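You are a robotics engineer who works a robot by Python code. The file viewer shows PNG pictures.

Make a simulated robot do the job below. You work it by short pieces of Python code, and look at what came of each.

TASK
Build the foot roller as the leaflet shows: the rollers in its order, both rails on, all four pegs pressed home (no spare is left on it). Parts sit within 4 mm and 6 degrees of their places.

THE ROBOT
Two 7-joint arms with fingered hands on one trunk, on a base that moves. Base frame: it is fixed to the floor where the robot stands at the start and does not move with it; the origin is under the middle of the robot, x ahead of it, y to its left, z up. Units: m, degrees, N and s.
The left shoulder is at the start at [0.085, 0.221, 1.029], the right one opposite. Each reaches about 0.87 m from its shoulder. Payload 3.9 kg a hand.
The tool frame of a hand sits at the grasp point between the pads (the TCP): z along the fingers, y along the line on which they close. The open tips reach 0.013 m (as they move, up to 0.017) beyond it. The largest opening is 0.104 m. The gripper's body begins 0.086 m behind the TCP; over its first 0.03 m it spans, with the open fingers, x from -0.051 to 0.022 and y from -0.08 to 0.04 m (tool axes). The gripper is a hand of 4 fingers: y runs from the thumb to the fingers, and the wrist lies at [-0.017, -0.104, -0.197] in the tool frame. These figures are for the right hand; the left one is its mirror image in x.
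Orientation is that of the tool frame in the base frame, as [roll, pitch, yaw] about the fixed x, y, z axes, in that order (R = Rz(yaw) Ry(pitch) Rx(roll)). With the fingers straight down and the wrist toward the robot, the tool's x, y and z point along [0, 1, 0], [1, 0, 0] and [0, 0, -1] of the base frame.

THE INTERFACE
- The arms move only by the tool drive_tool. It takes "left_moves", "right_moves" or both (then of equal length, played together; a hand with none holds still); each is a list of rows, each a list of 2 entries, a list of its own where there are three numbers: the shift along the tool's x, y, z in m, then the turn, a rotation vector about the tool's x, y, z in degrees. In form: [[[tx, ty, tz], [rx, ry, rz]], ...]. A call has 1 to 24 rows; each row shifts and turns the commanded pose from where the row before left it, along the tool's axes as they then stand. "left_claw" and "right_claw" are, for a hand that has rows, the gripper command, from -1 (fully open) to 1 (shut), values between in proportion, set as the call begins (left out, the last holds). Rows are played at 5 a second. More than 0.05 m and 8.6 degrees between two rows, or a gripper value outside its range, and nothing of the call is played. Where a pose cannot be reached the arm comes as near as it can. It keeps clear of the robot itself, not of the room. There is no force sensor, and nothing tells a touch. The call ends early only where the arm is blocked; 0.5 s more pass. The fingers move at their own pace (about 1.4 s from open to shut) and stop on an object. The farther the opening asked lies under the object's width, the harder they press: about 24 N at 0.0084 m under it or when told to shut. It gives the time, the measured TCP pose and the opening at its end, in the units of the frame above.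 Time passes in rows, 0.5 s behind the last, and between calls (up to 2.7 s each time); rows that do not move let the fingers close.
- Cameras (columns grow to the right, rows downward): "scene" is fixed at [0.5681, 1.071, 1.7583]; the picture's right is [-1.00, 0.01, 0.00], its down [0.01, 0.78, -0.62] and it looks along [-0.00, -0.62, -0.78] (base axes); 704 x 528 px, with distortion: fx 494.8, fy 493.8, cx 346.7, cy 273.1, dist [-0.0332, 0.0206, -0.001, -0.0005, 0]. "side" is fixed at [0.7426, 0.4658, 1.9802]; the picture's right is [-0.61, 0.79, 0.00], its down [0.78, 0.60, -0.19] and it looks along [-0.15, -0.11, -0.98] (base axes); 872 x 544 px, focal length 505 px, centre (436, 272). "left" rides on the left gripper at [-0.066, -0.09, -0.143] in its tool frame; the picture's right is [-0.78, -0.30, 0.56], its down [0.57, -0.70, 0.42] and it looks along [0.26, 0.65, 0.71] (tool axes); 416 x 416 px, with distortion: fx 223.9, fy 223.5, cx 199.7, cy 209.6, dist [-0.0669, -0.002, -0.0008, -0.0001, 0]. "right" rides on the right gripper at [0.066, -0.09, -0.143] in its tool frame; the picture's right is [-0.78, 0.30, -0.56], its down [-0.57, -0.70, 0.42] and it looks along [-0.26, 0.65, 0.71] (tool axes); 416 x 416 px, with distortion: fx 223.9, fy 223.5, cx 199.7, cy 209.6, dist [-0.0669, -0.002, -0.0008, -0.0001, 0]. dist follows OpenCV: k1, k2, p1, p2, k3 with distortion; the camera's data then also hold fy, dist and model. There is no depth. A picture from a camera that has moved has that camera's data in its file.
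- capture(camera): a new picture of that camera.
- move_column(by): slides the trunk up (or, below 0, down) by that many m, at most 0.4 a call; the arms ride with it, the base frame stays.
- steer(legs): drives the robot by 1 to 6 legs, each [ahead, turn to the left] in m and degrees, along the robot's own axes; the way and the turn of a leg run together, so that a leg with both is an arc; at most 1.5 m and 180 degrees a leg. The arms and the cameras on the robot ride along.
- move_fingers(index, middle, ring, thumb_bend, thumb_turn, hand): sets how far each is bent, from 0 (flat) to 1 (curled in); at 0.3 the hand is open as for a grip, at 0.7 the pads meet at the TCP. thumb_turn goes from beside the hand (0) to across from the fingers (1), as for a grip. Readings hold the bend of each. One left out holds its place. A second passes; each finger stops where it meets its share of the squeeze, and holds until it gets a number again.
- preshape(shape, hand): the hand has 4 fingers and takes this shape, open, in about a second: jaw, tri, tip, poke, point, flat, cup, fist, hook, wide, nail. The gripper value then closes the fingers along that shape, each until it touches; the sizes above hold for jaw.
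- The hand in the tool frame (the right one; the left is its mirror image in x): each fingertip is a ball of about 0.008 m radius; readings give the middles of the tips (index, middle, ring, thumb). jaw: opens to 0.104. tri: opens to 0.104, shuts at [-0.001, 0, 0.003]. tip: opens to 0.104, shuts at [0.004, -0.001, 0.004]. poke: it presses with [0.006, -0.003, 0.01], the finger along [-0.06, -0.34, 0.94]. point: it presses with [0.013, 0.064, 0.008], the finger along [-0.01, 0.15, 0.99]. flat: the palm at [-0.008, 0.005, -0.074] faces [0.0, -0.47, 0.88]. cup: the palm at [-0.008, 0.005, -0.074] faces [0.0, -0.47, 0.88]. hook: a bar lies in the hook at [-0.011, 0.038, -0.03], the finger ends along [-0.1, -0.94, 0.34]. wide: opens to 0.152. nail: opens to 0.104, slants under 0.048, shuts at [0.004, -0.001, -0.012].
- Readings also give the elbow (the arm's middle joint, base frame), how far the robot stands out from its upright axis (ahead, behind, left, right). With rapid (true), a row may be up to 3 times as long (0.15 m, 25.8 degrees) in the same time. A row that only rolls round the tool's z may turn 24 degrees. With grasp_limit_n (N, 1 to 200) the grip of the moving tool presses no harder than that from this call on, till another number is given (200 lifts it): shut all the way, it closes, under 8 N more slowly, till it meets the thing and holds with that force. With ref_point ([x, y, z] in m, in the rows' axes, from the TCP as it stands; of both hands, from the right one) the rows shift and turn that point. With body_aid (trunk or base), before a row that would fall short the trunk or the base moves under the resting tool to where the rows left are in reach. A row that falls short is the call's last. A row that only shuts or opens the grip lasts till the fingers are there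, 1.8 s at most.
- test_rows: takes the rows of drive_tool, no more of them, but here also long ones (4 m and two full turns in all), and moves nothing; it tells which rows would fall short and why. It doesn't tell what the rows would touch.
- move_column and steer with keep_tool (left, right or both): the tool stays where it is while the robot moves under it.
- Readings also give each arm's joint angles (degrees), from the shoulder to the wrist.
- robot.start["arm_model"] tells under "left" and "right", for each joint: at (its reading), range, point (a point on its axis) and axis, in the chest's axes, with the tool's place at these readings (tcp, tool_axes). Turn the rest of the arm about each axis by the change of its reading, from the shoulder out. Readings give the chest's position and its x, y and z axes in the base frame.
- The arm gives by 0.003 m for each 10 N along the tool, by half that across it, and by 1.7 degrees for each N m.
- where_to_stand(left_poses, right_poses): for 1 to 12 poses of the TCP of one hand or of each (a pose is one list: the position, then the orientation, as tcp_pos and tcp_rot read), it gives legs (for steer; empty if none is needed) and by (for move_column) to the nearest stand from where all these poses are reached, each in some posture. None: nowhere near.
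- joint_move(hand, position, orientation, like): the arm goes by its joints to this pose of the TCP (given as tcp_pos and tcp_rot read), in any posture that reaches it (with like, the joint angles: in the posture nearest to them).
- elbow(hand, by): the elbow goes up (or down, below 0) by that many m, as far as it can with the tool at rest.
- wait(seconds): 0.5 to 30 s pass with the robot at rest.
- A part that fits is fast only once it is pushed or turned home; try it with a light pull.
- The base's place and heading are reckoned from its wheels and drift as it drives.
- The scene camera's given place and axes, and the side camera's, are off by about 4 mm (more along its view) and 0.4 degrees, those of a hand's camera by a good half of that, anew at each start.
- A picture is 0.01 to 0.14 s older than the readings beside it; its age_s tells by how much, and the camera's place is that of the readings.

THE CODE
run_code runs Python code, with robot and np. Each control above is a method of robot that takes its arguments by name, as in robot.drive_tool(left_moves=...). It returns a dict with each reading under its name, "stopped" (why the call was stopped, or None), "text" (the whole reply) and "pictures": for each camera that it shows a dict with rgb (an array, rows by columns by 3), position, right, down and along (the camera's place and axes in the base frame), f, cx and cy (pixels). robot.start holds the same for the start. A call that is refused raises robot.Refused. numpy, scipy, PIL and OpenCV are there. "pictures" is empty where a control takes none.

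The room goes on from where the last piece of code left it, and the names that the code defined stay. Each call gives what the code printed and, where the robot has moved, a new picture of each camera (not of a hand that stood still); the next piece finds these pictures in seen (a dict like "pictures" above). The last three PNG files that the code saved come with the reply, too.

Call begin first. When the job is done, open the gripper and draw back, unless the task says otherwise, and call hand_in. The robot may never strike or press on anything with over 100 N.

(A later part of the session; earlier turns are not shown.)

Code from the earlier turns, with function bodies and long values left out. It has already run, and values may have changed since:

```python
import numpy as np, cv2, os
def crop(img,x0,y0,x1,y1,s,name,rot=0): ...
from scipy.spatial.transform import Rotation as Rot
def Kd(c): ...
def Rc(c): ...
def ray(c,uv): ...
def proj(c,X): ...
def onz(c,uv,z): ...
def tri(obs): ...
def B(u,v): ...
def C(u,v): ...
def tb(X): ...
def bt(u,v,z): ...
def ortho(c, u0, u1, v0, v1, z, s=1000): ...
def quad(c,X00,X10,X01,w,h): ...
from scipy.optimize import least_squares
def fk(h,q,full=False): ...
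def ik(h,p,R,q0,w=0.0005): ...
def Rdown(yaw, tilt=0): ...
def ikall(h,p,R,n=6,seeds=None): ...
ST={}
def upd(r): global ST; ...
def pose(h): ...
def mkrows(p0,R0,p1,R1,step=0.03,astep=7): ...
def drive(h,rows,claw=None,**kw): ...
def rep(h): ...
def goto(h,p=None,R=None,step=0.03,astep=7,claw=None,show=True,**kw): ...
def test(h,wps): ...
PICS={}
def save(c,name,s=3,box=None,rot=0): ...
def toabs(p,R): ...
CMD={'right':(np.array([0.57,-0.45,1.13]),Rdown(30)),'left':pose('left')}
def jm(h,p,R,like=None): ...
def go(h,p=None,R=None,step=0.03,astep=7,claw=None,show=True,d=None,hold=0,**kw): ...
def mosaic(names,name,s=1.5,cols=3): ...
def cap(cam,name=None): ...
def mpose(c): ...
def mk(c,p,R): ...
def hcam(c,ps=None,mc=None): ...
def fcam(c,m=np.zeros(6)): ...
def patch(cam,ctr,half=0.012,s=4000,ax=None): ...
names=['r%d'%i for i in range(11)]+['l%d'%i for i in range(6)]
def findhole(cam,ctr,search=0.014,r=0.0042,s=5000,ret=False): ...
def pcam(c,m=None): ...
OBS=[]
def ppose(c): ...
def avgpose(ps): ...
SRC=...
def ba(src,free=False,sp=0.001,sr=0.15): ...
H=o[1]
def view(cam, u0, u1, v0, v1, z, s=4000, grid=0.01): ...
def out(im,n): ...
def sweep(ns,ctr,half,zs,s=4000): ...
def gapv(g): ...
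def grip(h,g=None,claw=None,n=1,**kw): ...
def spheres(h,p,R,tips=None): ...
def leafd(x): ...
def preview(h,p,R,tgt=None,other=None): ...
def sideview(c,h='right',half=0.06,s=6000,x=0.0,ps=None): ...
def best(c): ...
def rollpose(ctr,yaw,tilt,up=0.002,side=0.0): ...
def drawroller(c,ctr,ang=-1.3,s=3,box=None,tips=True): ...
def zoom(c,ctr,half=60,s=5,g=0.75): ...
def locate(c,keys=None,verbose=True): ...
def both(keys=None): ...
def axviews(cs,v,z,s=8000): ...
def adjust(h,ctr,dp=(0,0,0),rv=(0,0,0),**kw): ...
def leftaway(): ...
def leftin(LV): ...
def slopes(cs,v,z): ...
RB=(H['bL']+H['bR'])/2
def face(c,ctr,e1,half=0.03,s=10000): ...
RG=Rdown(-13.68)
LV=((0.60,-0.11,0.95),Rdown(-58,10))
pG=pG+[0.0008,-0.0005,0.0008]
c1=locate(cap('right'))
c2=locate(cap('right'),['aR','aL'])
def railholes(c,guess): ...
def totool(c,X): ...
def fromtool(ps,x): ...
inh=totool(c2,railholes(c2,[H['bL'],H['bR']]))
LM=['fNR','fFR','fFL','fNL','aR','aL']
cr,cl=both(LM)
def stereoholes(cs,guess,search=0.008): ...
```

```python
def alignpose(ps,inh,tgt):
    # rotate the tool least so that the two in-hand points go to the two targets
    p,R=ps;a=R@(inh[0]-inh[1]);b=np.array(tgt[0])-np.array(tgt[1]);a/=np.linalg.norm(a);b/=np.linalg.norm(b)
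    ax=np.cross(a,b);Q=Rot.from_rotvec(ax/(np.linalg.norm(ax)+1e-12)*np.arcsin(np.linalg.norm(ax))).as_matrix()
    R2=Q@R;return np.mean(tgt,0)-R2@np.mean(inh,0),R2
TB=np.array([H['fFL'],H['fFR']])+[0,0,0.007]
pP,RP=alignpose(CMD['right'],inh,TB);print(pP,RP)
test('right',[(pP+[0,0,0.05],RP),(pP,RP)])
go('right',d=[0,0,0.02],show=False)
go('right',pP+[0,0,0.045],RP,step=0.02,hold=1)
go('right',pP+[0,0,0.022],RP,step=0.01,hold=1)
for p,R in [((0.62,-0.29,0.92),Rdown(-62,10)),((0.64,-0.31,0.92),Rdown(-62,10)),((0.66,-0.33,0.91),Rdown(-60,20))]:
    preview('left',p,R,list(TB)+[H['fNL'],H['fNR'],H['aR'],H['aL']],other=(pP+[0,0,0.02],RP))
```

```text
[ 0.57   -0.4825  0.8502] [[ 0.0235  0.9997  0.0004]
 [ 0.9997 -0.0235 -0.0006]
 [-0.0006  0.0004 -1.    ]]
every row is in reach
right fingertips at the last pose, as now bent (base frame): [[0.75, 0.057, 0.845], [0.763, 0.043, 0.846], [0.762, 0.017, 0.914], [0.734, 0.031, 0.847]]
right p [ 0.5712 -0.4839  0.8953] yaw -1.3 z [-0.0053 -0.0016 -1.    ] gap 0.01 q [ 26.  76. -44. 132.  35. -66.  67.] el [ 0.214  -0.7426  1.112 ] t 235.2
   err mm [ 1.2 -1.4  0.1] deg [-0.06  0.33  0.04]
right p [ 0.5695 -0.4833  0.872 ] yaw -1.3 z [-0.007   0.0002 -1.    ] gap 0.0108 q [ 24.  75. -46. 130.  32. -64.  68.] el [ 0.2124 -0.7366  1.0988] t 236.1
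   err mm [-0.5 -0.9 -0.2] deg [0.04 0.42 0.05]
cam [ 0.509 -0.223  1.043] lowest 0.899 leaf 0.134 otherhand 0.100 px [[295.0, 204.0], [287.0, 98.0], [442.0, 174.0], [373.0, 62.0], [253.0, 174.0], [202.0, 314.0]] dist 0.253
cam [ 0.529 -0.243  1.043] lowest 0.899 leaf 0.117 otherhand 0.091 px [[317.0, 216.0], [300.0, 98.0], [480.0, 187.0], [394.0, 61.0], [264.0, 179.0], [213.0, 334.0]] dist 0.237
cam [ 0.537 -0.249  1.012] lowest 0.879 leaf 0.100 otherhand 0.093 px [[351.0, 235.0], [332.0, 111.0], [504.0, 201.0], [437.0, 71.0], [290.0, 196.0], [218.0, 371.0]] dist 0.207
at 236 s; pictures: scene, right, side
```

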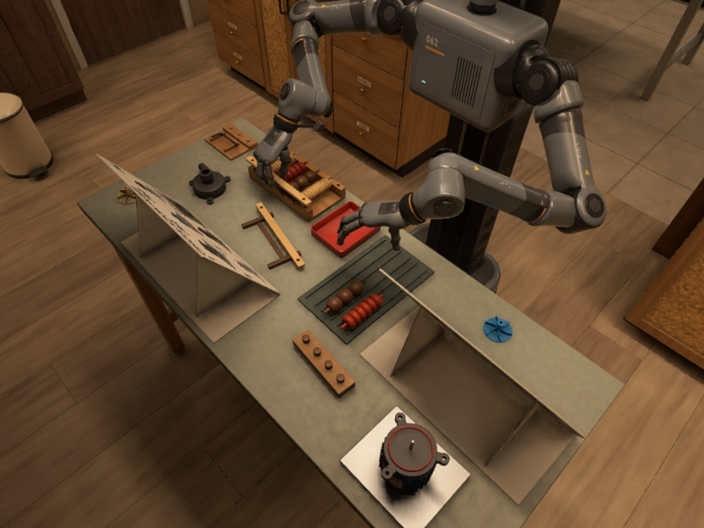

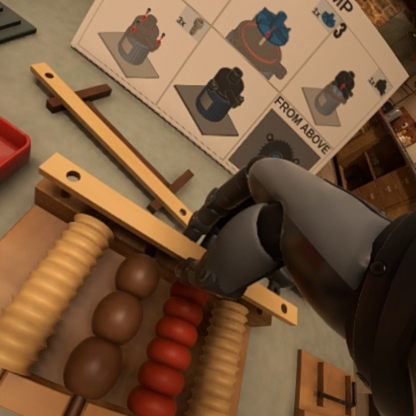

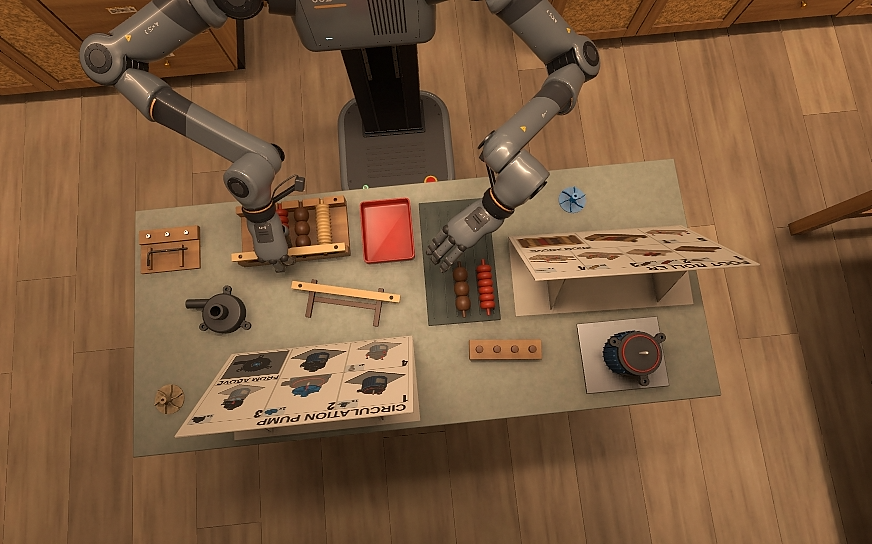

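```python
LV=((0.60,-0.285,0.925),Rdown(-66,8))
preview('left',*LV,list(TB)+[H['fNL'],H['fNR'],H['aR'],H['aL']],other=(pP+[0,0,0.02],RP))
go('left',*LV,hold=1)
go('right',pP+[0,0,0.008],RP,step=0.005,hold=2)
LM=['fNR','fNL','aR','aL']
cr,cl=both(LM)
X=stereoholes((cr,cl),fromtool(cr['fit'],inh));print((np.array(X)-TB)*1000)
out(np.hstack([zoom(cr,[160,240],130,3),zoom(cl,[290,170],130,3)]),'a.png')
```

```text
cam [ 0.496 -0.214  1.052] lowest 0.906 leaf 0.155 otherhand 0.095 px [[271.0, 204.0], [261.0, 105.0], [398.0, 172.0], [338.0, 70.0], [233.0, 177.0], [192.0, 312.0]] dist 0.268
left p [ 0.6015 -0.2867  0.927 ] yaw -66.1 z [ 0.0516 -0.1293 -0.9903] gap 0.104 q [ 39.  32. -39. 111.  57. -68.  -4.] el [0.3402 0.0848 0.9958] t 238.0
   err mm [ 1.5 -1.7  2. ] deg [-0.12  0.27 -0.1 ]
right p [ 0.5701 -0.4842  0.8581] yaw -1.3 z [-0.007  -0.0016 -1.    ] gap 0.0113 q [ 23.  74. -47. 129.  29. -63.  68.] el [ 0.2107 -0.7385  1.0901] t 239.1
   err mm [ 0.1 -1.7 -0.1] deg [-0.05  0.43  0.04]
right located by ['aR', 'aL'] shift [-0.93 -1.1  -0.04] res [ 0.06  0.09 -0.02 -0.01] fit-cmd [-0.9 -2.5 -0.1]
left located by ['fNR', 'fNL', 'aR'] shift [ 0.25 -0.53  0.18] res [-0.05  0.05  0.01  0.02  0.   -0.13] fit-cmd [ 2.6 -1.7  0.7]
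  stereo [ 0.5678 -0.3771  0.8559] [0.04 0.04]
  mono [ 0.5671 -0.5945  0.8575]
[[ 0.4163 -2.5816  6.1544]
 [-0.746  -3.7411  8.0838]]
at 239 s; pictures: scene, right, left, side, a.png
```

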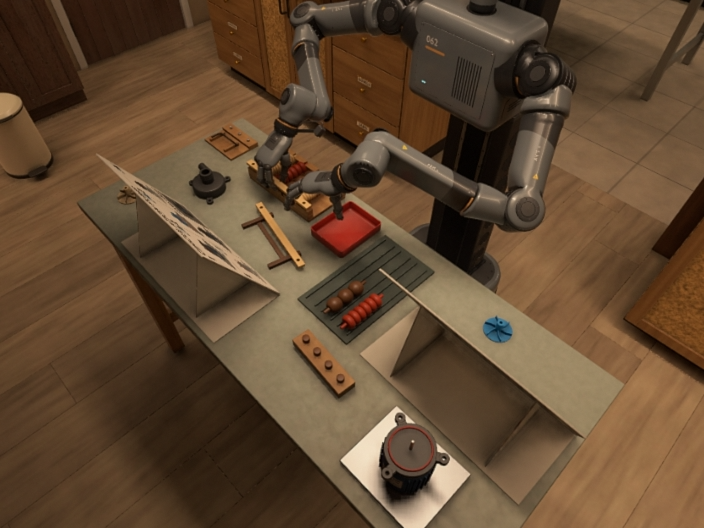

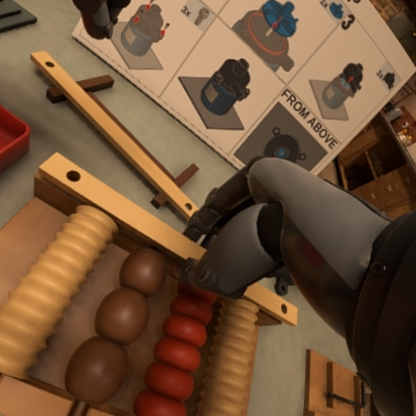

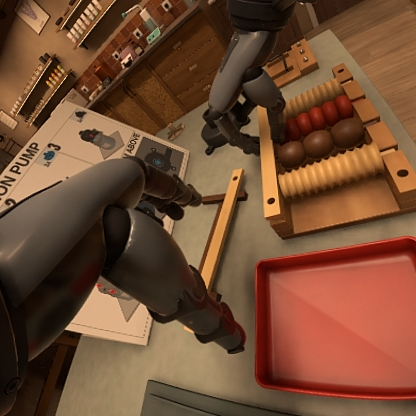

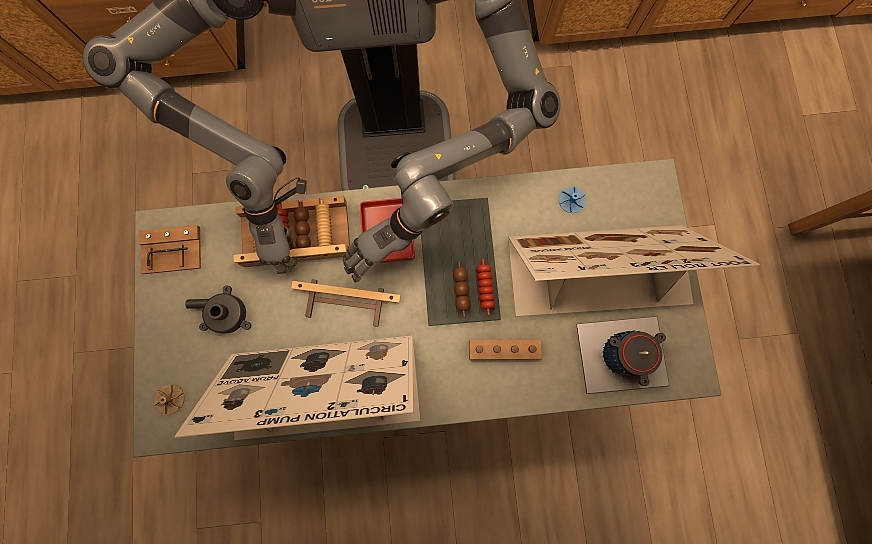

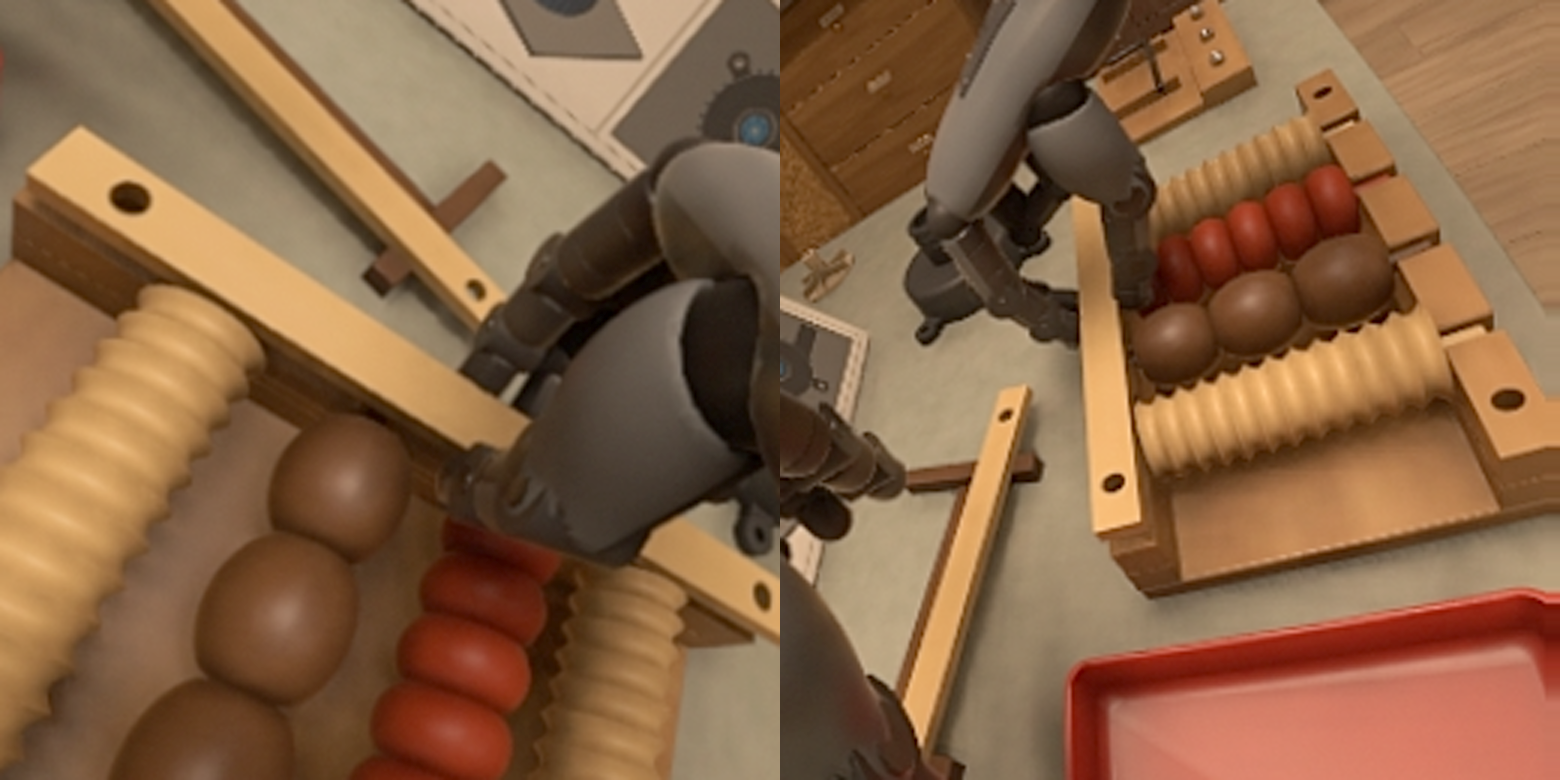

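```python
def railpose(cr,cl,inh,L=0.2158):
    g=fromtool(cr['fit'],inh);ob=[[],[]]
    for i in(0,1):
        for c in(cr,cl):
            f=findhole(hcam(c),g[i],search=0.008)
            if f and f['res']<0.0005: ob[i].append((hcam(c),f['uv']))
    def f(x):
        X=x.reshape(2,3)
        return np.r_[np.concatenate([(proj(cm,X[i])[0]-uv)/0.15 for i in(0,1) for cm,uv in ob[i]]),(np.linalg.norm(X[0]-X[1])-L)/0.0002,(x-g.ravel())/0.005]
    s=least_squares(f,g.ravel(),x_scale=0.001);X=s.x.reshape(2,3)
    print('obs',[len(o) for o in ob],'res',s.fun[:-6].round(1));return X
def correct(X,tgt,**kw):
    p,R=CMD['right'];loc=(X-p)@R;p2,R2=alignpose((p,R),loc,tgt);return go('right',p2,R2,**kw)
X=railpose(cr,cl,inh);print((X-TB)*1000);inh=totool(cr,X)
correct(X,TB+[0,0,0.003],step=0.003,hold=2)
cr,cl=both(LM);X=railpose(cr,cl,inh);print((X-TB)*1000)
```

```text
obs [2, 1] res [ 0.2 -0.2  0.4  0.  -0.  -0.   0. ]
[[ 0.3982 -2.5767  6.1504]
 [-1.5478 -2.1387  9.4079]]
right p [ 0.5711 -0.4822  0.8541] yaw -0.8 z [-0.0015  0.0157 -0.9999] gap 0.0113 q [ 22.  73. -47. 128.  29. -62.  68.] el [ 0.2089 -0.7355  1.0894] t 240.0
   err mm [ 0.6 -2.1  0.7] deg [0.07 0.11 0.03]
right located by ['aL'] shift [ 0.16 -0.19  0.03] res [ 0.01 -0.  ] fit-cmd [ 0.7 -1.1  0.5]
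left located by ['fNR', 'fNL', 'aR'] shift [ 0.23 -0.58  0.13] res [-0.06  0.05  0.01  0.03  0.02 -0.15] fit-cmd [ 2.6 -1.7  0.6]
obs [2, 1] res [-0.5  0.5 -1.1 -0.2  0.   0.  -0. ]
[[1.1832 1.0566 4.1973]
 [1.6262 1.4782 3.3188]]
at 240 s; pictures: scene, right, side
```

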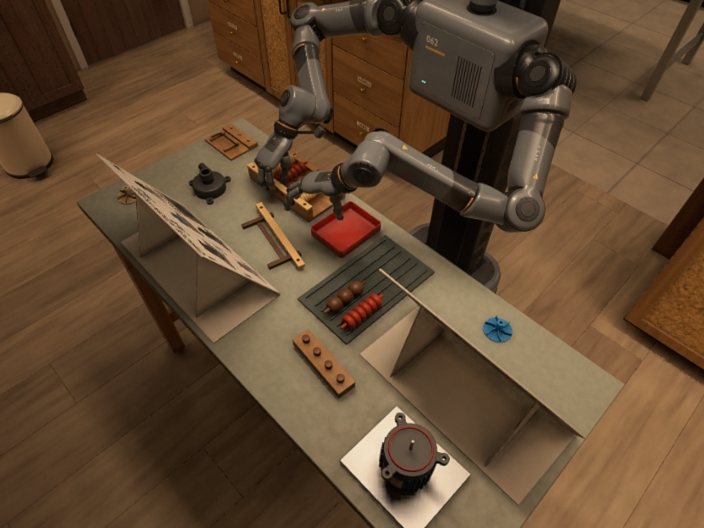

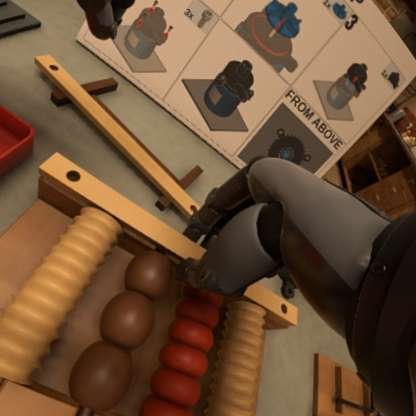

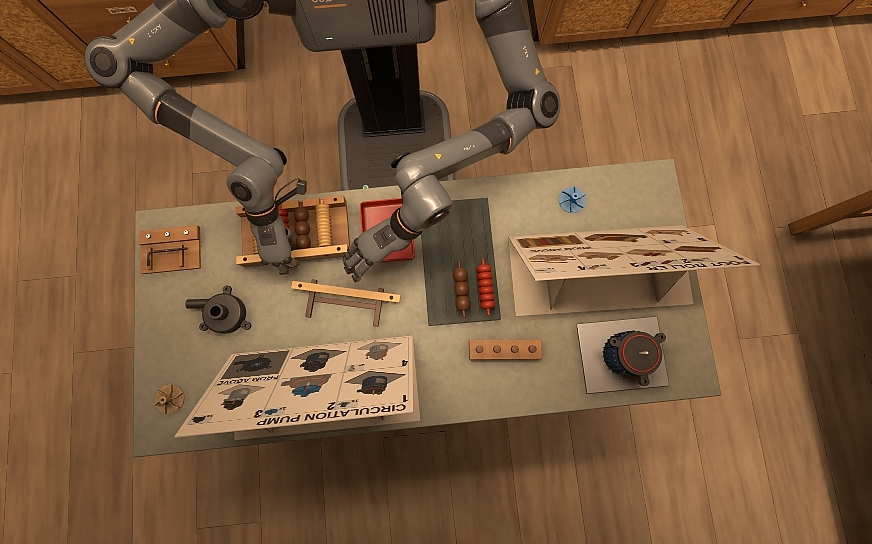

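```python
def gray(im): return cv2.GaussianBlur(cv2.cvtColor(im,cv2.COLOR_RGB2GRAY).astype(np.float32),(0,0),1.5)
PS=2000
def matchpatch(cam,lm,search=0.008,thr=0.88):
    half=lm['half'];im,X=patch(cam,lm['X'],half+search,PS,lm['ax'])
    if (im.sum(2)==0).mean()>0.02: return None
    g=gray(im);t=lm['t'];r=cv2.matchTemplate(g,t,cv2.TM_CCOEFF_NORMED);_,mx,_,loc=cv2.minMaxLoc(r)
    if mx<thr-0.05: return None
    W=np.array([[1,0,loc[0]],[0,1,loc[1]]],np.float32)
    try: cc,W=cv2.findTransformECC(t,g,W,cv2.MOTION_TRANSLATION,(3,40,1e-5),None,1)
    except cv2.error: return None
    if cc<thr: return None
    o=(g.shape[0]-t.shape[0])/2
    Xm=lm['X']+lm['ax'][0]*(W[0,2]-o)/PS+lm['ax'][1]*(W[1,2]-o)/PS
    return proj(cam,Xm)[0],cc
e2=np.array([-0.153,0,-0.26]);e2/=np.linalg.norm(e2);AX=(np.array([0,-1.,0]),e2);O=np.array([0.85,-0.43,0.9375])
vs=['r0','r1','r2','r10','l0','l1','l2','l3','l5']
out(np.vstack([np.hstack([patch(hcam(PICS[n]),O,0.22,1000,AX)[0][50:390] for n in vs[i:i+3]]) for i in(0,3,6)]),'a.png')
```

```text
at 240 s; pictures: a.png
```

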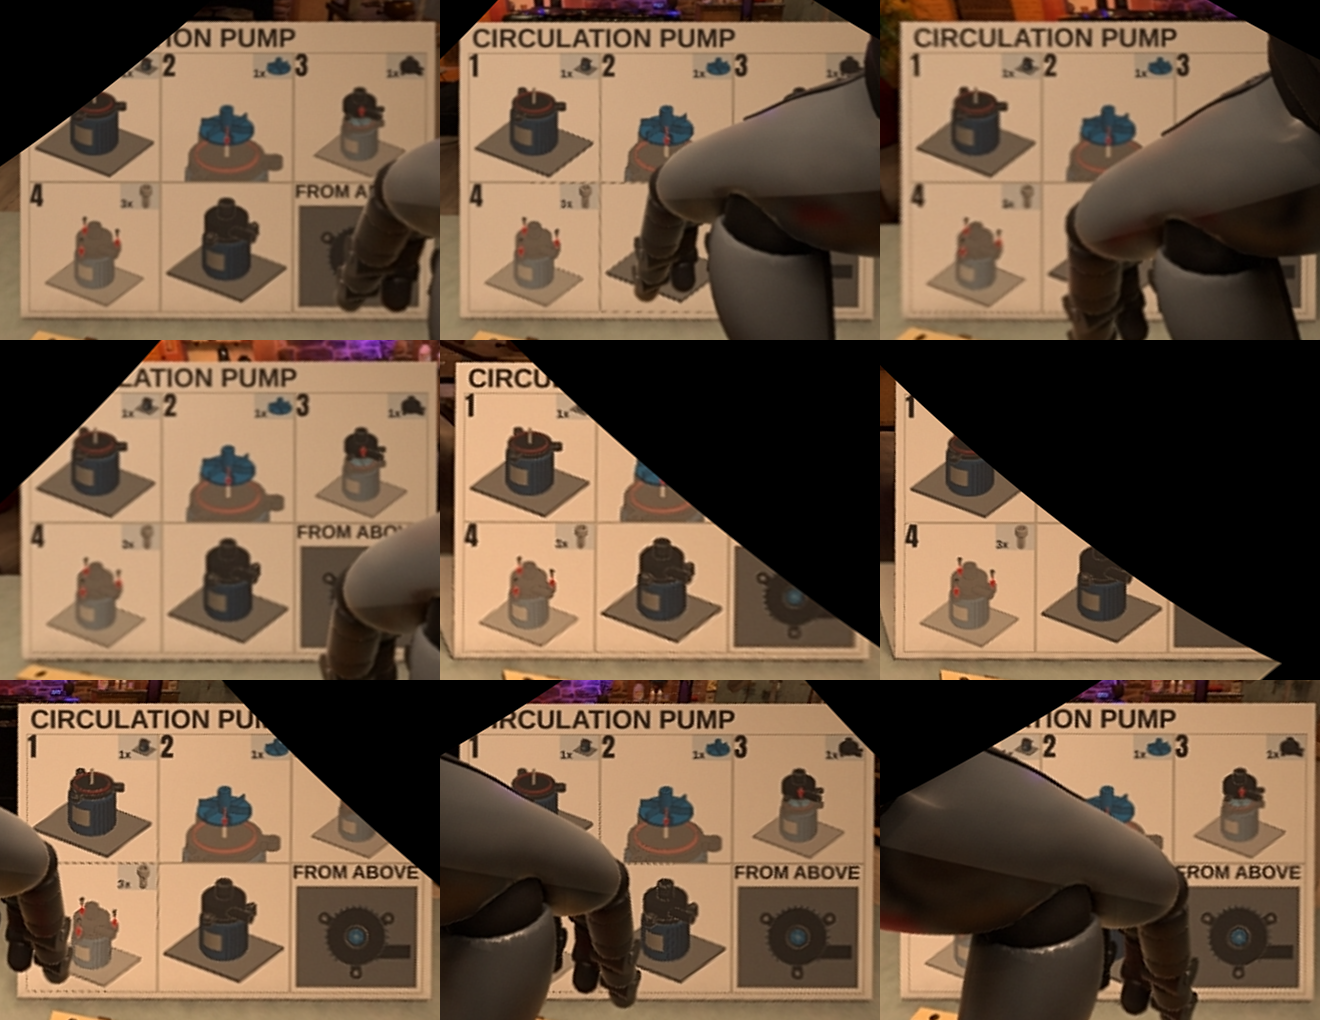

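```python
PL={}
defs=[((40,195),'r0'),((143,195),'r0'),((97,240),'r0'),((172,272),'l2'),((228,215),'l2'),((228,285),'l2'),((228,125),'l2'),((160,67),'l2'),((295,67),'l3'),((360,105),'l3'),((315,195),'l3'),((357,255),'l3'),((402,195),'l3'),((97,105),'l2'),((408,67),'l3'),((310,295),'l2')]
vs=['r0','r1','r2','r4','r5','r9','r10','l0','l1','l2','l3','l4','l5']
POBS=[]
for i,((x,y),ref) in enumerate(defs):
    X=O+AX[0]*(x-219.5)/1000+AX[1]*(y+50-219.5)/1000;cam=hcam(PICS[ref]);uv0=proj(cam,X)[0]
    for it in range(2):
        lm=dict(X=X,ax=AX,half=0.018);lm['t']=gray(patch(cam,X,0.018,PS,AX)[0]);ob=[(ref,uv0)]
        for n in vs:
            if n==ref: continue
            m=matchpatch(hcam(PICS[n]),lm,0.01,0.92)
            if m: ob.append((n,m[0]))
        Xt,e=tri([(hcam(PICS[n]),uv) for n,uv in ob]) if len(ob)>1 else (X,[0])
        o_,v_=ray(cam,uv0);X=o_+v_*((Xt-o_)@v_)
    print(i,Xt,[n for n,_ in ob],np.round(np.array(e)*1000,1))
    if len(ob)>=3:
        lm=dict(X=X,ax=AX,half=0.018);lm['t']=gray(patch(cam,X,0.018,PS,AX)[0]);lm['X']=Xt
        PL['p%d'%i]=lm;POBS+=[(n,'p%d'%i,uv) for n,uv in ob]
```

```text
0 [ 0.842  -0.2475  0.9126] ['r0', 'r1', 'r2', 'r10', 'l0', 'l1'] [0.2 0.  0.1 0.3 0.1 0.4]
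1 [ 0.8415 -0.3523  0.9128] ['r0', 'r1', 'r2', 'r5', 'r10', 'l0', 'l1', 'l2'] [0.1 0.2 0.2 0.8 0.3 0.2 0.5 0.5]
2 [ 0.8188 -0.3055  0.8733] ['r0', 'r1', 'r2', 'r5', 'r10', 'l0', 'l1', 'l2'] [0.1 0.2 0.1 0.6 0.2 0.2 0.3 0.3]
3 [ 0.8025 -0.3844  0.8455] ['l2', 'r0', 'r1', 'r10', 'l0', 'l1'] [0.2 0.1 0.1 0.2 0.  0.2]
4 [ 0.8311 -0.441   0.8958] ['l2', 'r0', 'r4', 'r10', 'l0', 'l3'] [0.1 0.3 0.2 0.2 0.2 0.3]
5 [ 0.7958 -0.4413  0.8342] ['l2', 'r0', 'r4', 'r10', 'l0', 'l1', 'l3'] [0.2 0.4 0.5 0.5 0.1 0.2 0.3]
6 [ 0.8767 -0.4407  0.9749] ['l2', 'r0', 'r1', 'r2', 'r10', 'l3'] [0.4 0.3 0.2 0.4 0.4 0.6]
7 [ 0.9064 -0.372   1.0257] ['l2', 'r1', 'r2', 'r10', 'l3'] [0.6 0.3 0.6 0.7 0.8]
8 [ 0.9066 -0.5071  1.0262] ['l3', 'r0', 'r1', 'r2', 'r10', 'l5'] [0.9 0.4 0.3 0.5 0.6 0.5]
9 [ 0.8866 -0.5729  0.9927] ['l3', 'r0', 'r10', 'l4', 'l5'] [0.5 0.4 0.7 0.5 0.1]
10 [ 0.8411 -0.5274  0.914 ] ['l3', 'r0', 'r10', 'l2'] [0.4 0.3 0.4 0.3]
11 [ 0.8117 -0.571   0.8607] ['l3', 'r9', 'l2', 'l5'] [0.3 0.7 0.3 0.3]
12 [ 0.8408 -0.6155  0.9139] ['l3', 'l4', 'l5'] [0.2 0.2 0.2]
13 [ 0.8876 -0.3083  0.9923] ['l2', 'r1', 'r2', 'r9', 'l0', 'l3'] [0.5 0.4 0.3 1.  0.3 0.7]
14 [ 0.902  -0.6185  1.0258] ['l3'] [0]
15 [ 0.7911 -0.525   0.8252] ['l2', 'r0', 'r9', 'l0', 'l3'] [0.2 0.5 0.6 0.2 0.2]
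at 240 s; pictures: none, as the robot has not moved
```

```python
OBS=OBS+POBS
Hh=dict(H)
for k in PL: H[k]=PL[k]['X']
keys=list(H)
o=ba('all',True,sp=0.0006,sr=0.09)
for k in Hh: print(k,o[1][k],((o[1][k]-Hh[k])*1000).round(2))
MC=o[0]
for n in names: PICS[n]['fit']=o[3][n]
for k in PL: PL[k]['X']=o[1][k]
H={k:o[1][k] for k in Hh}
def locate(c,keys=None,verbose=True,pl=True):
    base=SRC['all'](c);c['fit']=base;cam=hcam(c);ob=[]
    for k in(keys if keys is not None else H):
        uv=proj(cam,H[k])[0]
        if not(8<uv[0]<408 and 8<uv[1]<408): continue
        f=findhole(cam,H[k],search=0.004)
        if f and f['res']<0.0004 and np.linalg.norm(f['X']-H[k])<0.0035: ob.append((k,H[k],f['uv'],0.12))
    if pl:
        for k,lm in PL.items():
            m=matchpatch(cam,lm,0.006,0.92)
            if m: ob.append((k,lm['X'],m[0],0.2))
    def ps(d): return base[0]+d[:3],Rot.from_rotvec(d[3:]).as_matrix()@base[1]
    def f(d):
        cm=hcam(c,ps(d));return np.r_[np.concatenate([(proj(cm,X)[0]-uv)/sg for k,X,uv,sg in ob]+[np.zeros(0)]),d[:3]/0.0008,d[3:]/np.radians(0.12)]
    s=least_squares(f,np.zeros(6),x_scale=0.001,loss='soft_l1',f_scale=1.5);c['fit']=ps(s.x)
    if verbose: print(c['cam'],'by',' '.join(k for k,*_ in ob),'shift',(s.x[:3]*1000).round(2),'rms %.2f max %.1f'%((np.sqrt(np.mean(s.fun[:-6]**2)),np.abs(s.fun[:-6]).max()) if ob else (0,0)),'fit-cmd',((c['fit'][0]-c['cmd'][0])*1000).round(1))
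    return c
TB=np.array([H['fFL'],H['fFR']])+[0,0,0.007]
locate(cr,LM);locate(cl,LM);X=railpose(cr,cl,inh);print((X-TB)*1000)
```

```text
all rms px 0.06303323755412357 cost 54.414615330517485 {'right': array([-0.75, -2.88, -3.25, -0.17,  0.06,  0.12]), 'left': array([ 0.44,  1.79,  3.32,  0.26,  0.03, -0.  ])}
fNR [ 0.4457 -0.5911  0.8426] [0.14 0.05 0.21]
fFR [ 0.5678 -0.5909  0.8426] [-0.02 -0.14  0.19]
fFL [ 0.5676 -0.3747  0.8428] [ 0.21 -0.18  0.04]
fNL [ 0.4455 -0.3747  0.8426] [ 0.25 -0.11  0.25]
aR [ 0.638  -0.4761  0.8189] [ 0.19 -0.3   0.  ]
aL [ 0.6892 -0.2666  0.8194] [ 0.39 -0.23  0.  ]
bR [ 0.6865 -0.4879  0.819 ] [ 0.2  -0.35  0.  ]
bL [ 0.7375 -0.2786  0.8194] [ 0.4  -0.31  0.06]
right by aL p2 p3 p4 p5 p9 p10 p12 shift [-0.07 -0.35  0.3 ] rms 0.42 max 1.0 fit-cmd [ 0.4 -1.3  0.8]
left by fNR fNL aR p8 p9 p12 shift [ 0.31 -0.72 -0.05] rms 0.43 max 1.1 fit-cmd [ 2.7 -1.8  0.5]
obs [2, 1] res [-0.6  0.6 -1.4 -0.3  0.  -0.  -0. ]
[[1.1817 0.863  4.0172]
 [1.2392 1.2441 3.3641]]
at 240 s; pictures: none, as the robot has not moved
```

```python
for hgt in(0.002,0.0012):
    correct(X,TB+[0,0,hgt],step=0.003,hold=3,show=False)
    cr,cl=both(LM);X=railpose(cr,cl,inh);print(((X-TB)*1000).round(2))
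```

```text
right by aR aL p3 p4 p5 p9 p10 p12 shift [-0.14 -0.59  0.3 ] rms 0.40 max 0.9 fit-cmd [-0.1 -2.2  0.5]
left by fNR fNL aR p8 p9 p12 shift [ 0.4  -0.6   0.01] rms 0.45 max 1.0 fit-cmd [ 2.8 -1.7  0.5]
obs [2, 1] res [-0.2  0.2 -0.4 -0.1 -0.   0.  -0. ]
[[-0.53 -1.04  1.5 ]
 [-0.07 -0.66  1.58]]
right by aR aL p3 p4 p5 p9 p10 p12 shift [-0.32 -0.86  0.22] rms 0.57 max 1.1 fit-cmd [-0.2 -1.9  0.7]
left by fNR fNL aR p8 p9 p12 shift [ 0.32 -0.69 -0.06] rms 0.44 max 1.1 fit-cmd [ 2.8 -1.8  0.4]
obs [2, 1] res [-0.3  0.3 -0.8 -0.2 -0.   0.   0. ]
[[-0.29  0.14  0.99]
 [ 0.09  0.52  1.72]]
at 242 s; pictures: scene, side
```

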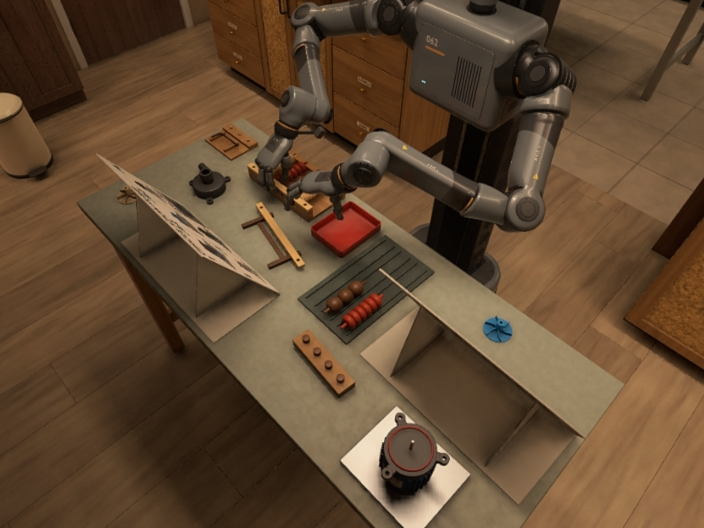

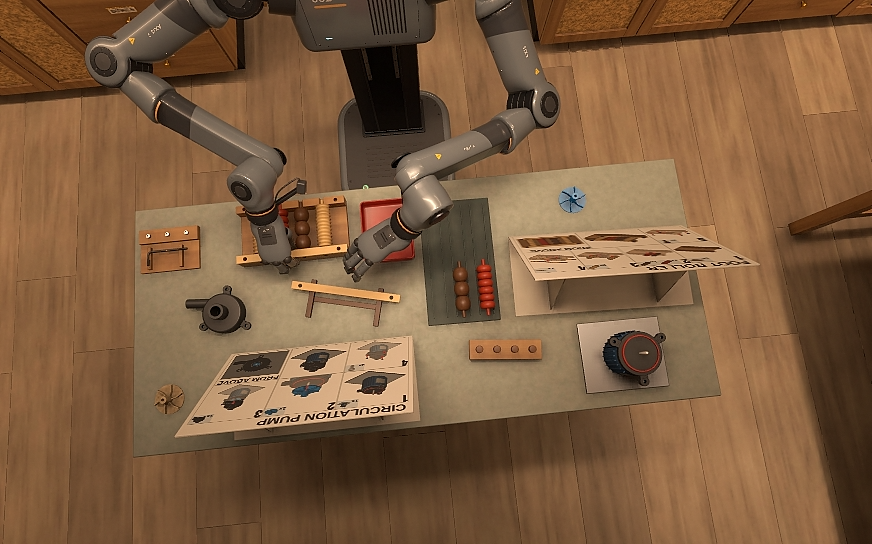

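```python
go('right',d=[0,-0.0002,-0.0016],hold=3,show=False)
cr,cl=both(LM);X=railpose(cr,cl,inh);print(((X-TB)*1000).round(2))
out(np.hstack([zoom(cr,[100,200],70,5),zoom(cl,[285,190],70,5)]),'a.png')
```

```text
right by aR aL p3 p4 p5 p9 p10 p12 shift [ 0.02 -1.    0.74] rms 0.75 max 1.8 fit-cmd [-0.2 -1.7  1.6]
left by fNR fNL aR p8 p9 p12 shift [ 0.27 -0.66 -0.03] rms 0.38 max 1.0 fit-cmd [ 2.5 -1.7  0.5]
obs [2, 1] res [-0.2  0.2 -0.5 -0.1 -0.   0.   0. ]
[[-0.19  0.07  0.84]
 [ 0.13  0.45  1.45]]
at 243 s; pictures: scene, side, a.png
```

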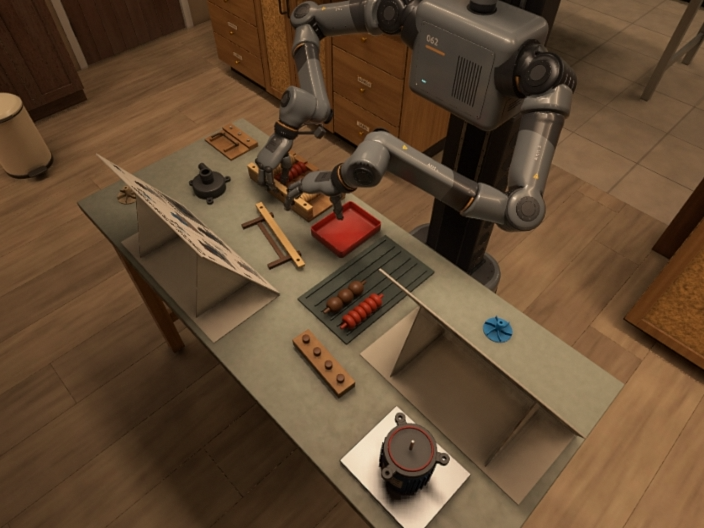

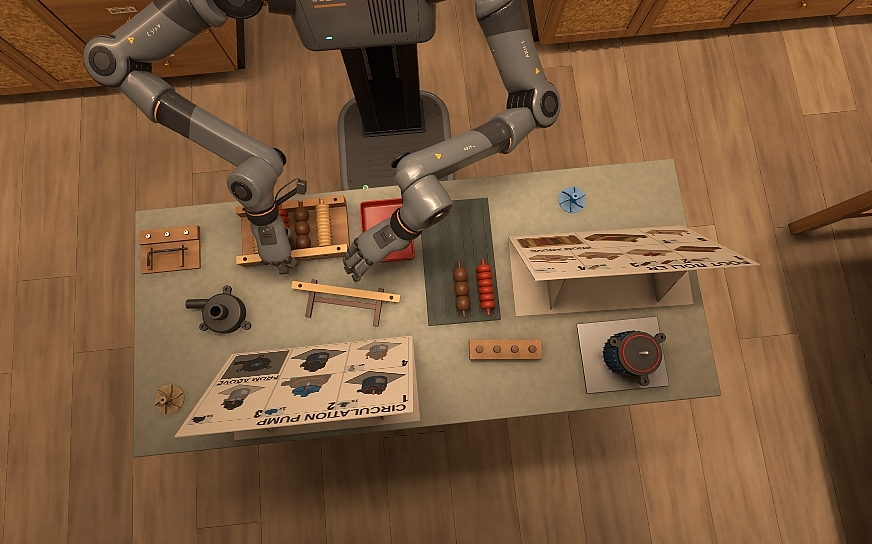

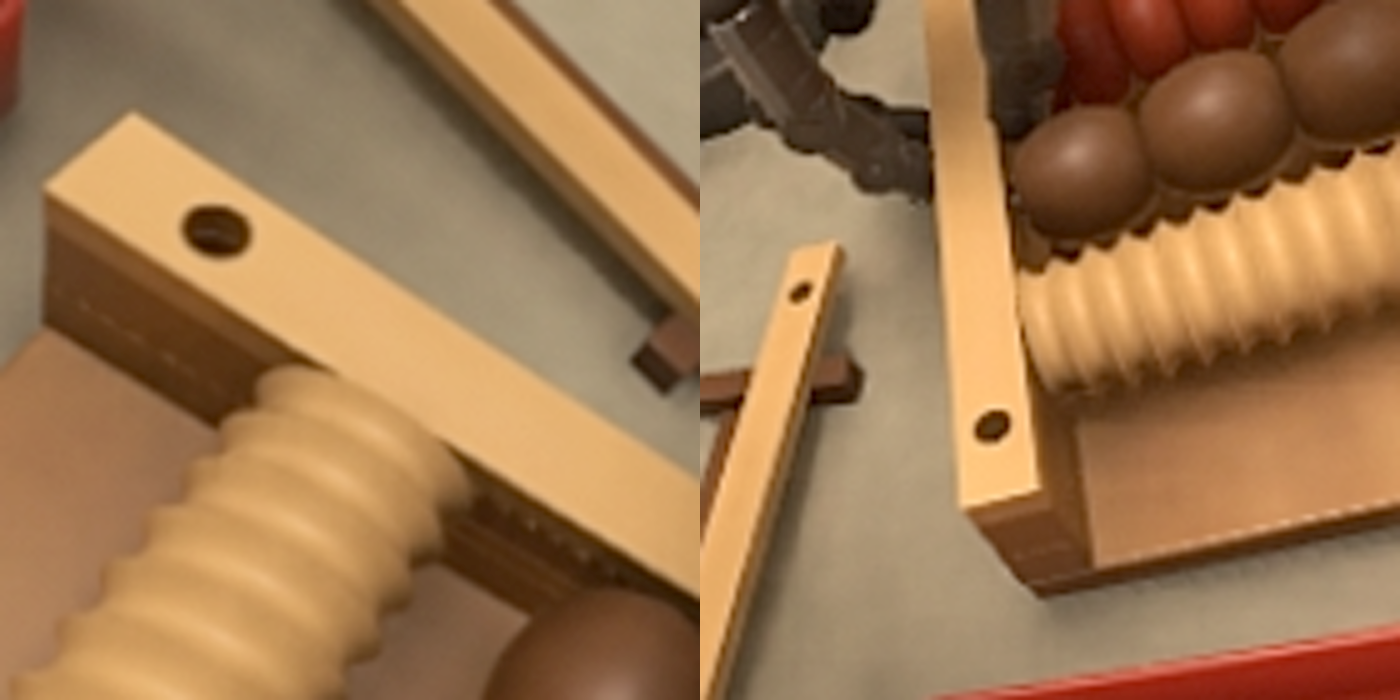

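```python
TB=np.array([H['fFL'],H['fFR']])+[0,0,0.008]
grip('right',0.028)
cr,cl=both(LM);X=stereoholes((cr,cl),TB);print(((np.array(X)-TB)*1000).round(2))
go('right',d=[0,0,0.025],step=0.005,show=False)
go('right',d=[0.0,-0.03,0.05],step=0.02,hold=2,show=False)
cr,cl=both(LM);X=stereoholes((cr,cl),TB);print(((np.array(X)-TB)*1000).round(2))
```

```text
gap 0.0261 tips [[9.3, 21.9, 4.2], [-11.5, 21.5, 3.5], [-29.7, -7.2, -54.6], [-0.6, -22.6, 2.3]] bend [0.6, 0.59, 0.95, 0.61, 1.0]
right by aL p3 p4 p5 p9 p10 p12 shift [ 0.05 -0.03  0.27] rms 0.31 max 0.8 fit-cmd [ 0.  -1.3  0.7]
left by fNR fNL aR p8 p9 p12 shift [ 0.31 -0.67 -0.02] rms 0.44 max 1.1 fit-cmd [ 2.8 -1.8  0.5]
  stereo [ 0.567  -0.3743  0.8511] [0.13 0.13]
  mono [ 0.5682 -0.591   0.8506]
[[-0.54  0.42  0.3 ]
 [ 0.33 -0.05  0.  ]]
right by aR aL p1 p2 p3 p4 p5 p6 p8 p9 p10 p15 shift [ 0.41 -0.71  1.06] rms 0.33 max 0.8 fit-cmd [ 0.7 -2.3  1.1]
left by fNR fNL aR p8 p9 p12 shift [ 0.21 -0.71 -0.04] rms 0.40 max 1.0 fit-cmd [ 2.6 -1.8  0.4]
  stereo [ 0.5671 -0.3744  0.8509] [0.15 0.15]
  stereo [ 0.5684 -0.591   0.8504] [0.14 0.14]
[[-0.44  0.29  0.13]
 [ 0.54 -0.11 -0.18]]
at 247 s; pictures: scene, right, side
```

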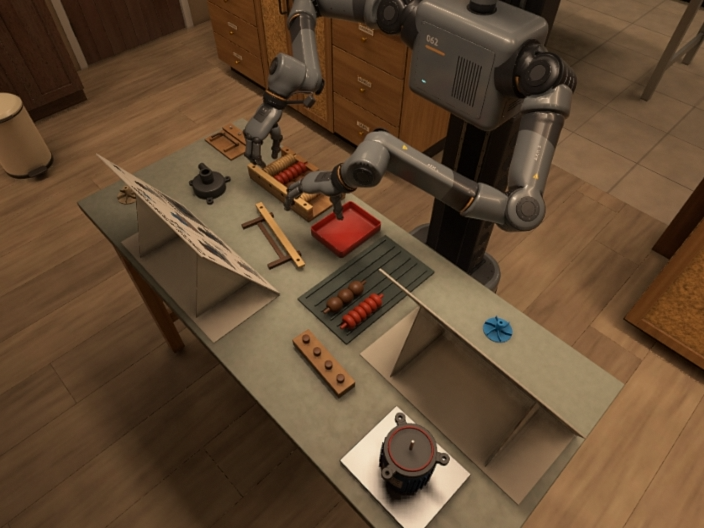

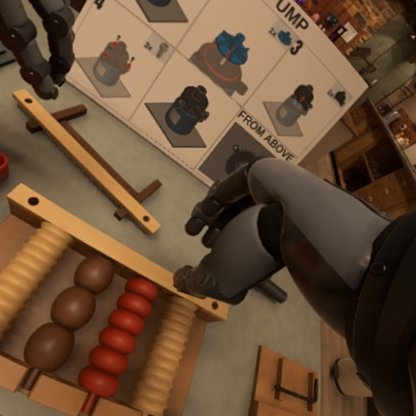

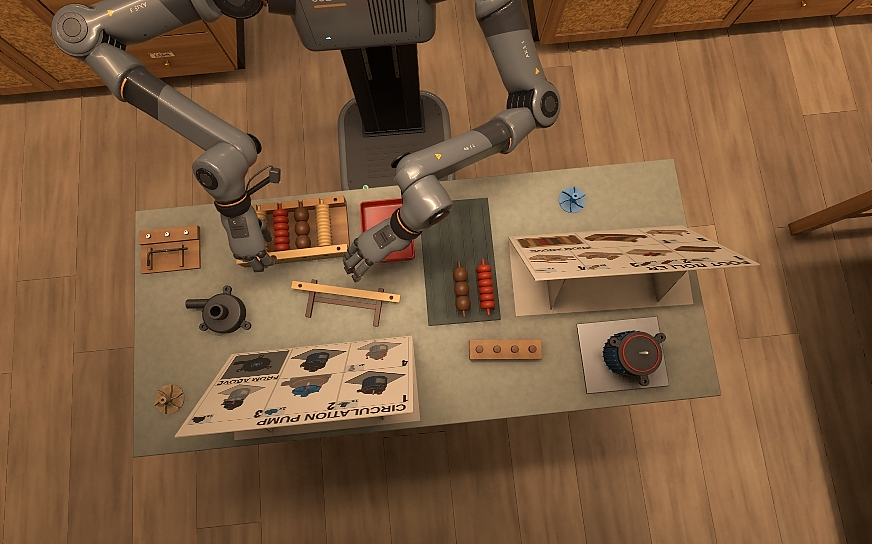

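```python
H['gL'],H['gR']=np.array(X[0]),np.array(X[1])
go('left',(0.58,-0.12,0.96),Rdown(-55,10),show=False)
def column(by):
    z0=ST['chest position'][2];r=upd(robot.move_column(by=by))
    for h in CMD: CMD[h]=(CMD[h][0]+[0,0,by],CMD[h][1])
    print('chest',z0,ST['chest position'],[((pose(h)[0]-CMD[h][0])*1000).round(1) for h in CMD])
column(0.13)
r=upd(robot.preshape(shape='tip',hand='right'));grip('right',0.034)
RA=(H['aL']+H['aR'])/2
RG=Rdown(-13.7-12);pG=np.array([RA[0],RA[1],0.8195])-RG@np.array([0.0042,0,0])
RP=Rdown(-12);TA=np.array([H['fNL'],H['fNR']])+[0,0,0.008];pP=TA.mean(0)-RP@np.array([0.0042,0,0])
test('right',[(pG+[0,0,0.07],RG),(pG,RG),(pG+[0,0,0.08],RG),(pP+[0,0,0.05],RP),(pP,RP)])
preview('right',pG,RG)
```

```text
chest 1.1723 [0.2073, -0.1405, 1.3019] [array([ 1.7, -2.6,  0.1]), array([ 1.7, -0.2,  2.2])]
gap 0.031 tips [[9.0, 22.4, 4.5], [-10.8, -3.0, -46.4], [-29.7, -7.2, -54.6], [-0.2, -25.7, 3.4]] bend [0.58, 0.93, 0.95, 0.58, 1.0]
every row is in reach
right fingertips at the last pose, as now bent (base frame): [[0.674, -0.028, 0.846], [0.662, -0.058, 0.896], [0.669, -0.077, 0.904], [0.637, -0.061, 0.847]]
cam [ 0.606 -0.275  0.966] lowest 0.805 leaf 0.068 otherhand 0.118
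at 254 s; pictures: scene, right, left, side
```

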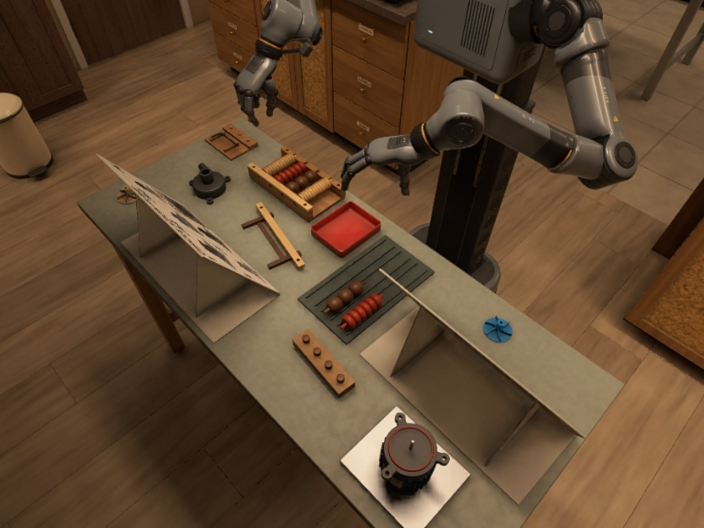

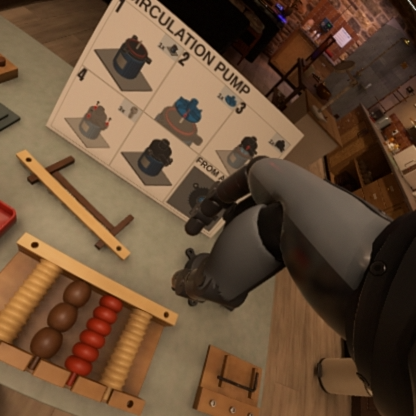

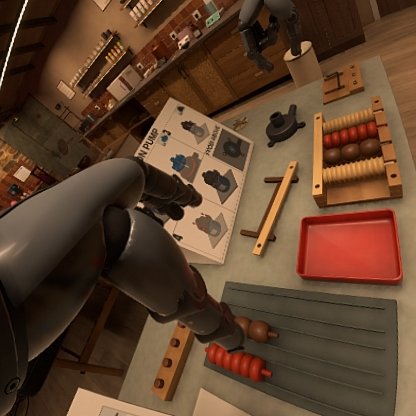

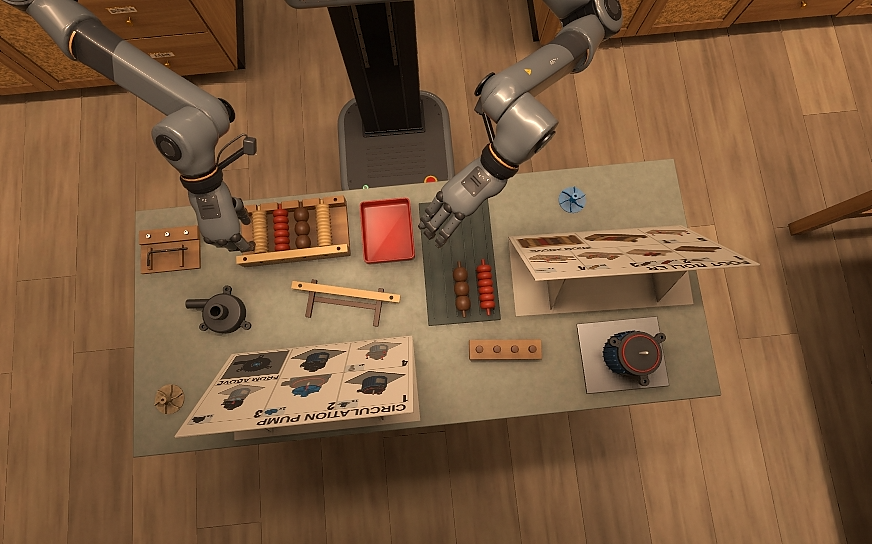

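```python
MID=np.array([0.0042,-0.0018,0.004])
RG=Rdown(-13.7-15);pG=np.array([RA[0],RA[1],0.8160])-RG@MID
go('left',d=[0,0.04,0],show=False)
preview('right',pG+[0,0,0.07],RG)
go('right',pG+[0,0,0.07],RG,show=False)
go('right',pG+[0,0,0.022],RG,step=0.012,hold=2)
cr=locate(cap('right'),['aL','aR','gL','gR','fNL','fNR'])
def servo(c,target_p):
    # shift the command so that the located pose would end on target_p
    return np.array(target_p)-(c['fit'][0]-c['cmd'][0])
```

```text
cam [ 0.613 -0.273  1.037] lowest 0.876 leaf 0.101 otherhand 0.104
right p [ 0.6626 -0.3776  0.842 ] yaw -28.7 z [-0.0038  0.004  -1.    ] gap 0.0339 q [ 38.  32. -66.  83.  11. -74.  95.] el [ 0.3158 -0.5788  1.1112] t 257.8
   err mm [-0.5 -1.8  0. ] deg [0.23 0.22 0.  ]
right by aL gL p1 p2 p3 p4 p5 p9 p10 p12 shift [-0.16 -0.46 -0.35] rms 0.55 max 1.5 fit-cmd [-0.8 -1.7 -0.8]
at 258 s; pictures: scene, right, left, side
```

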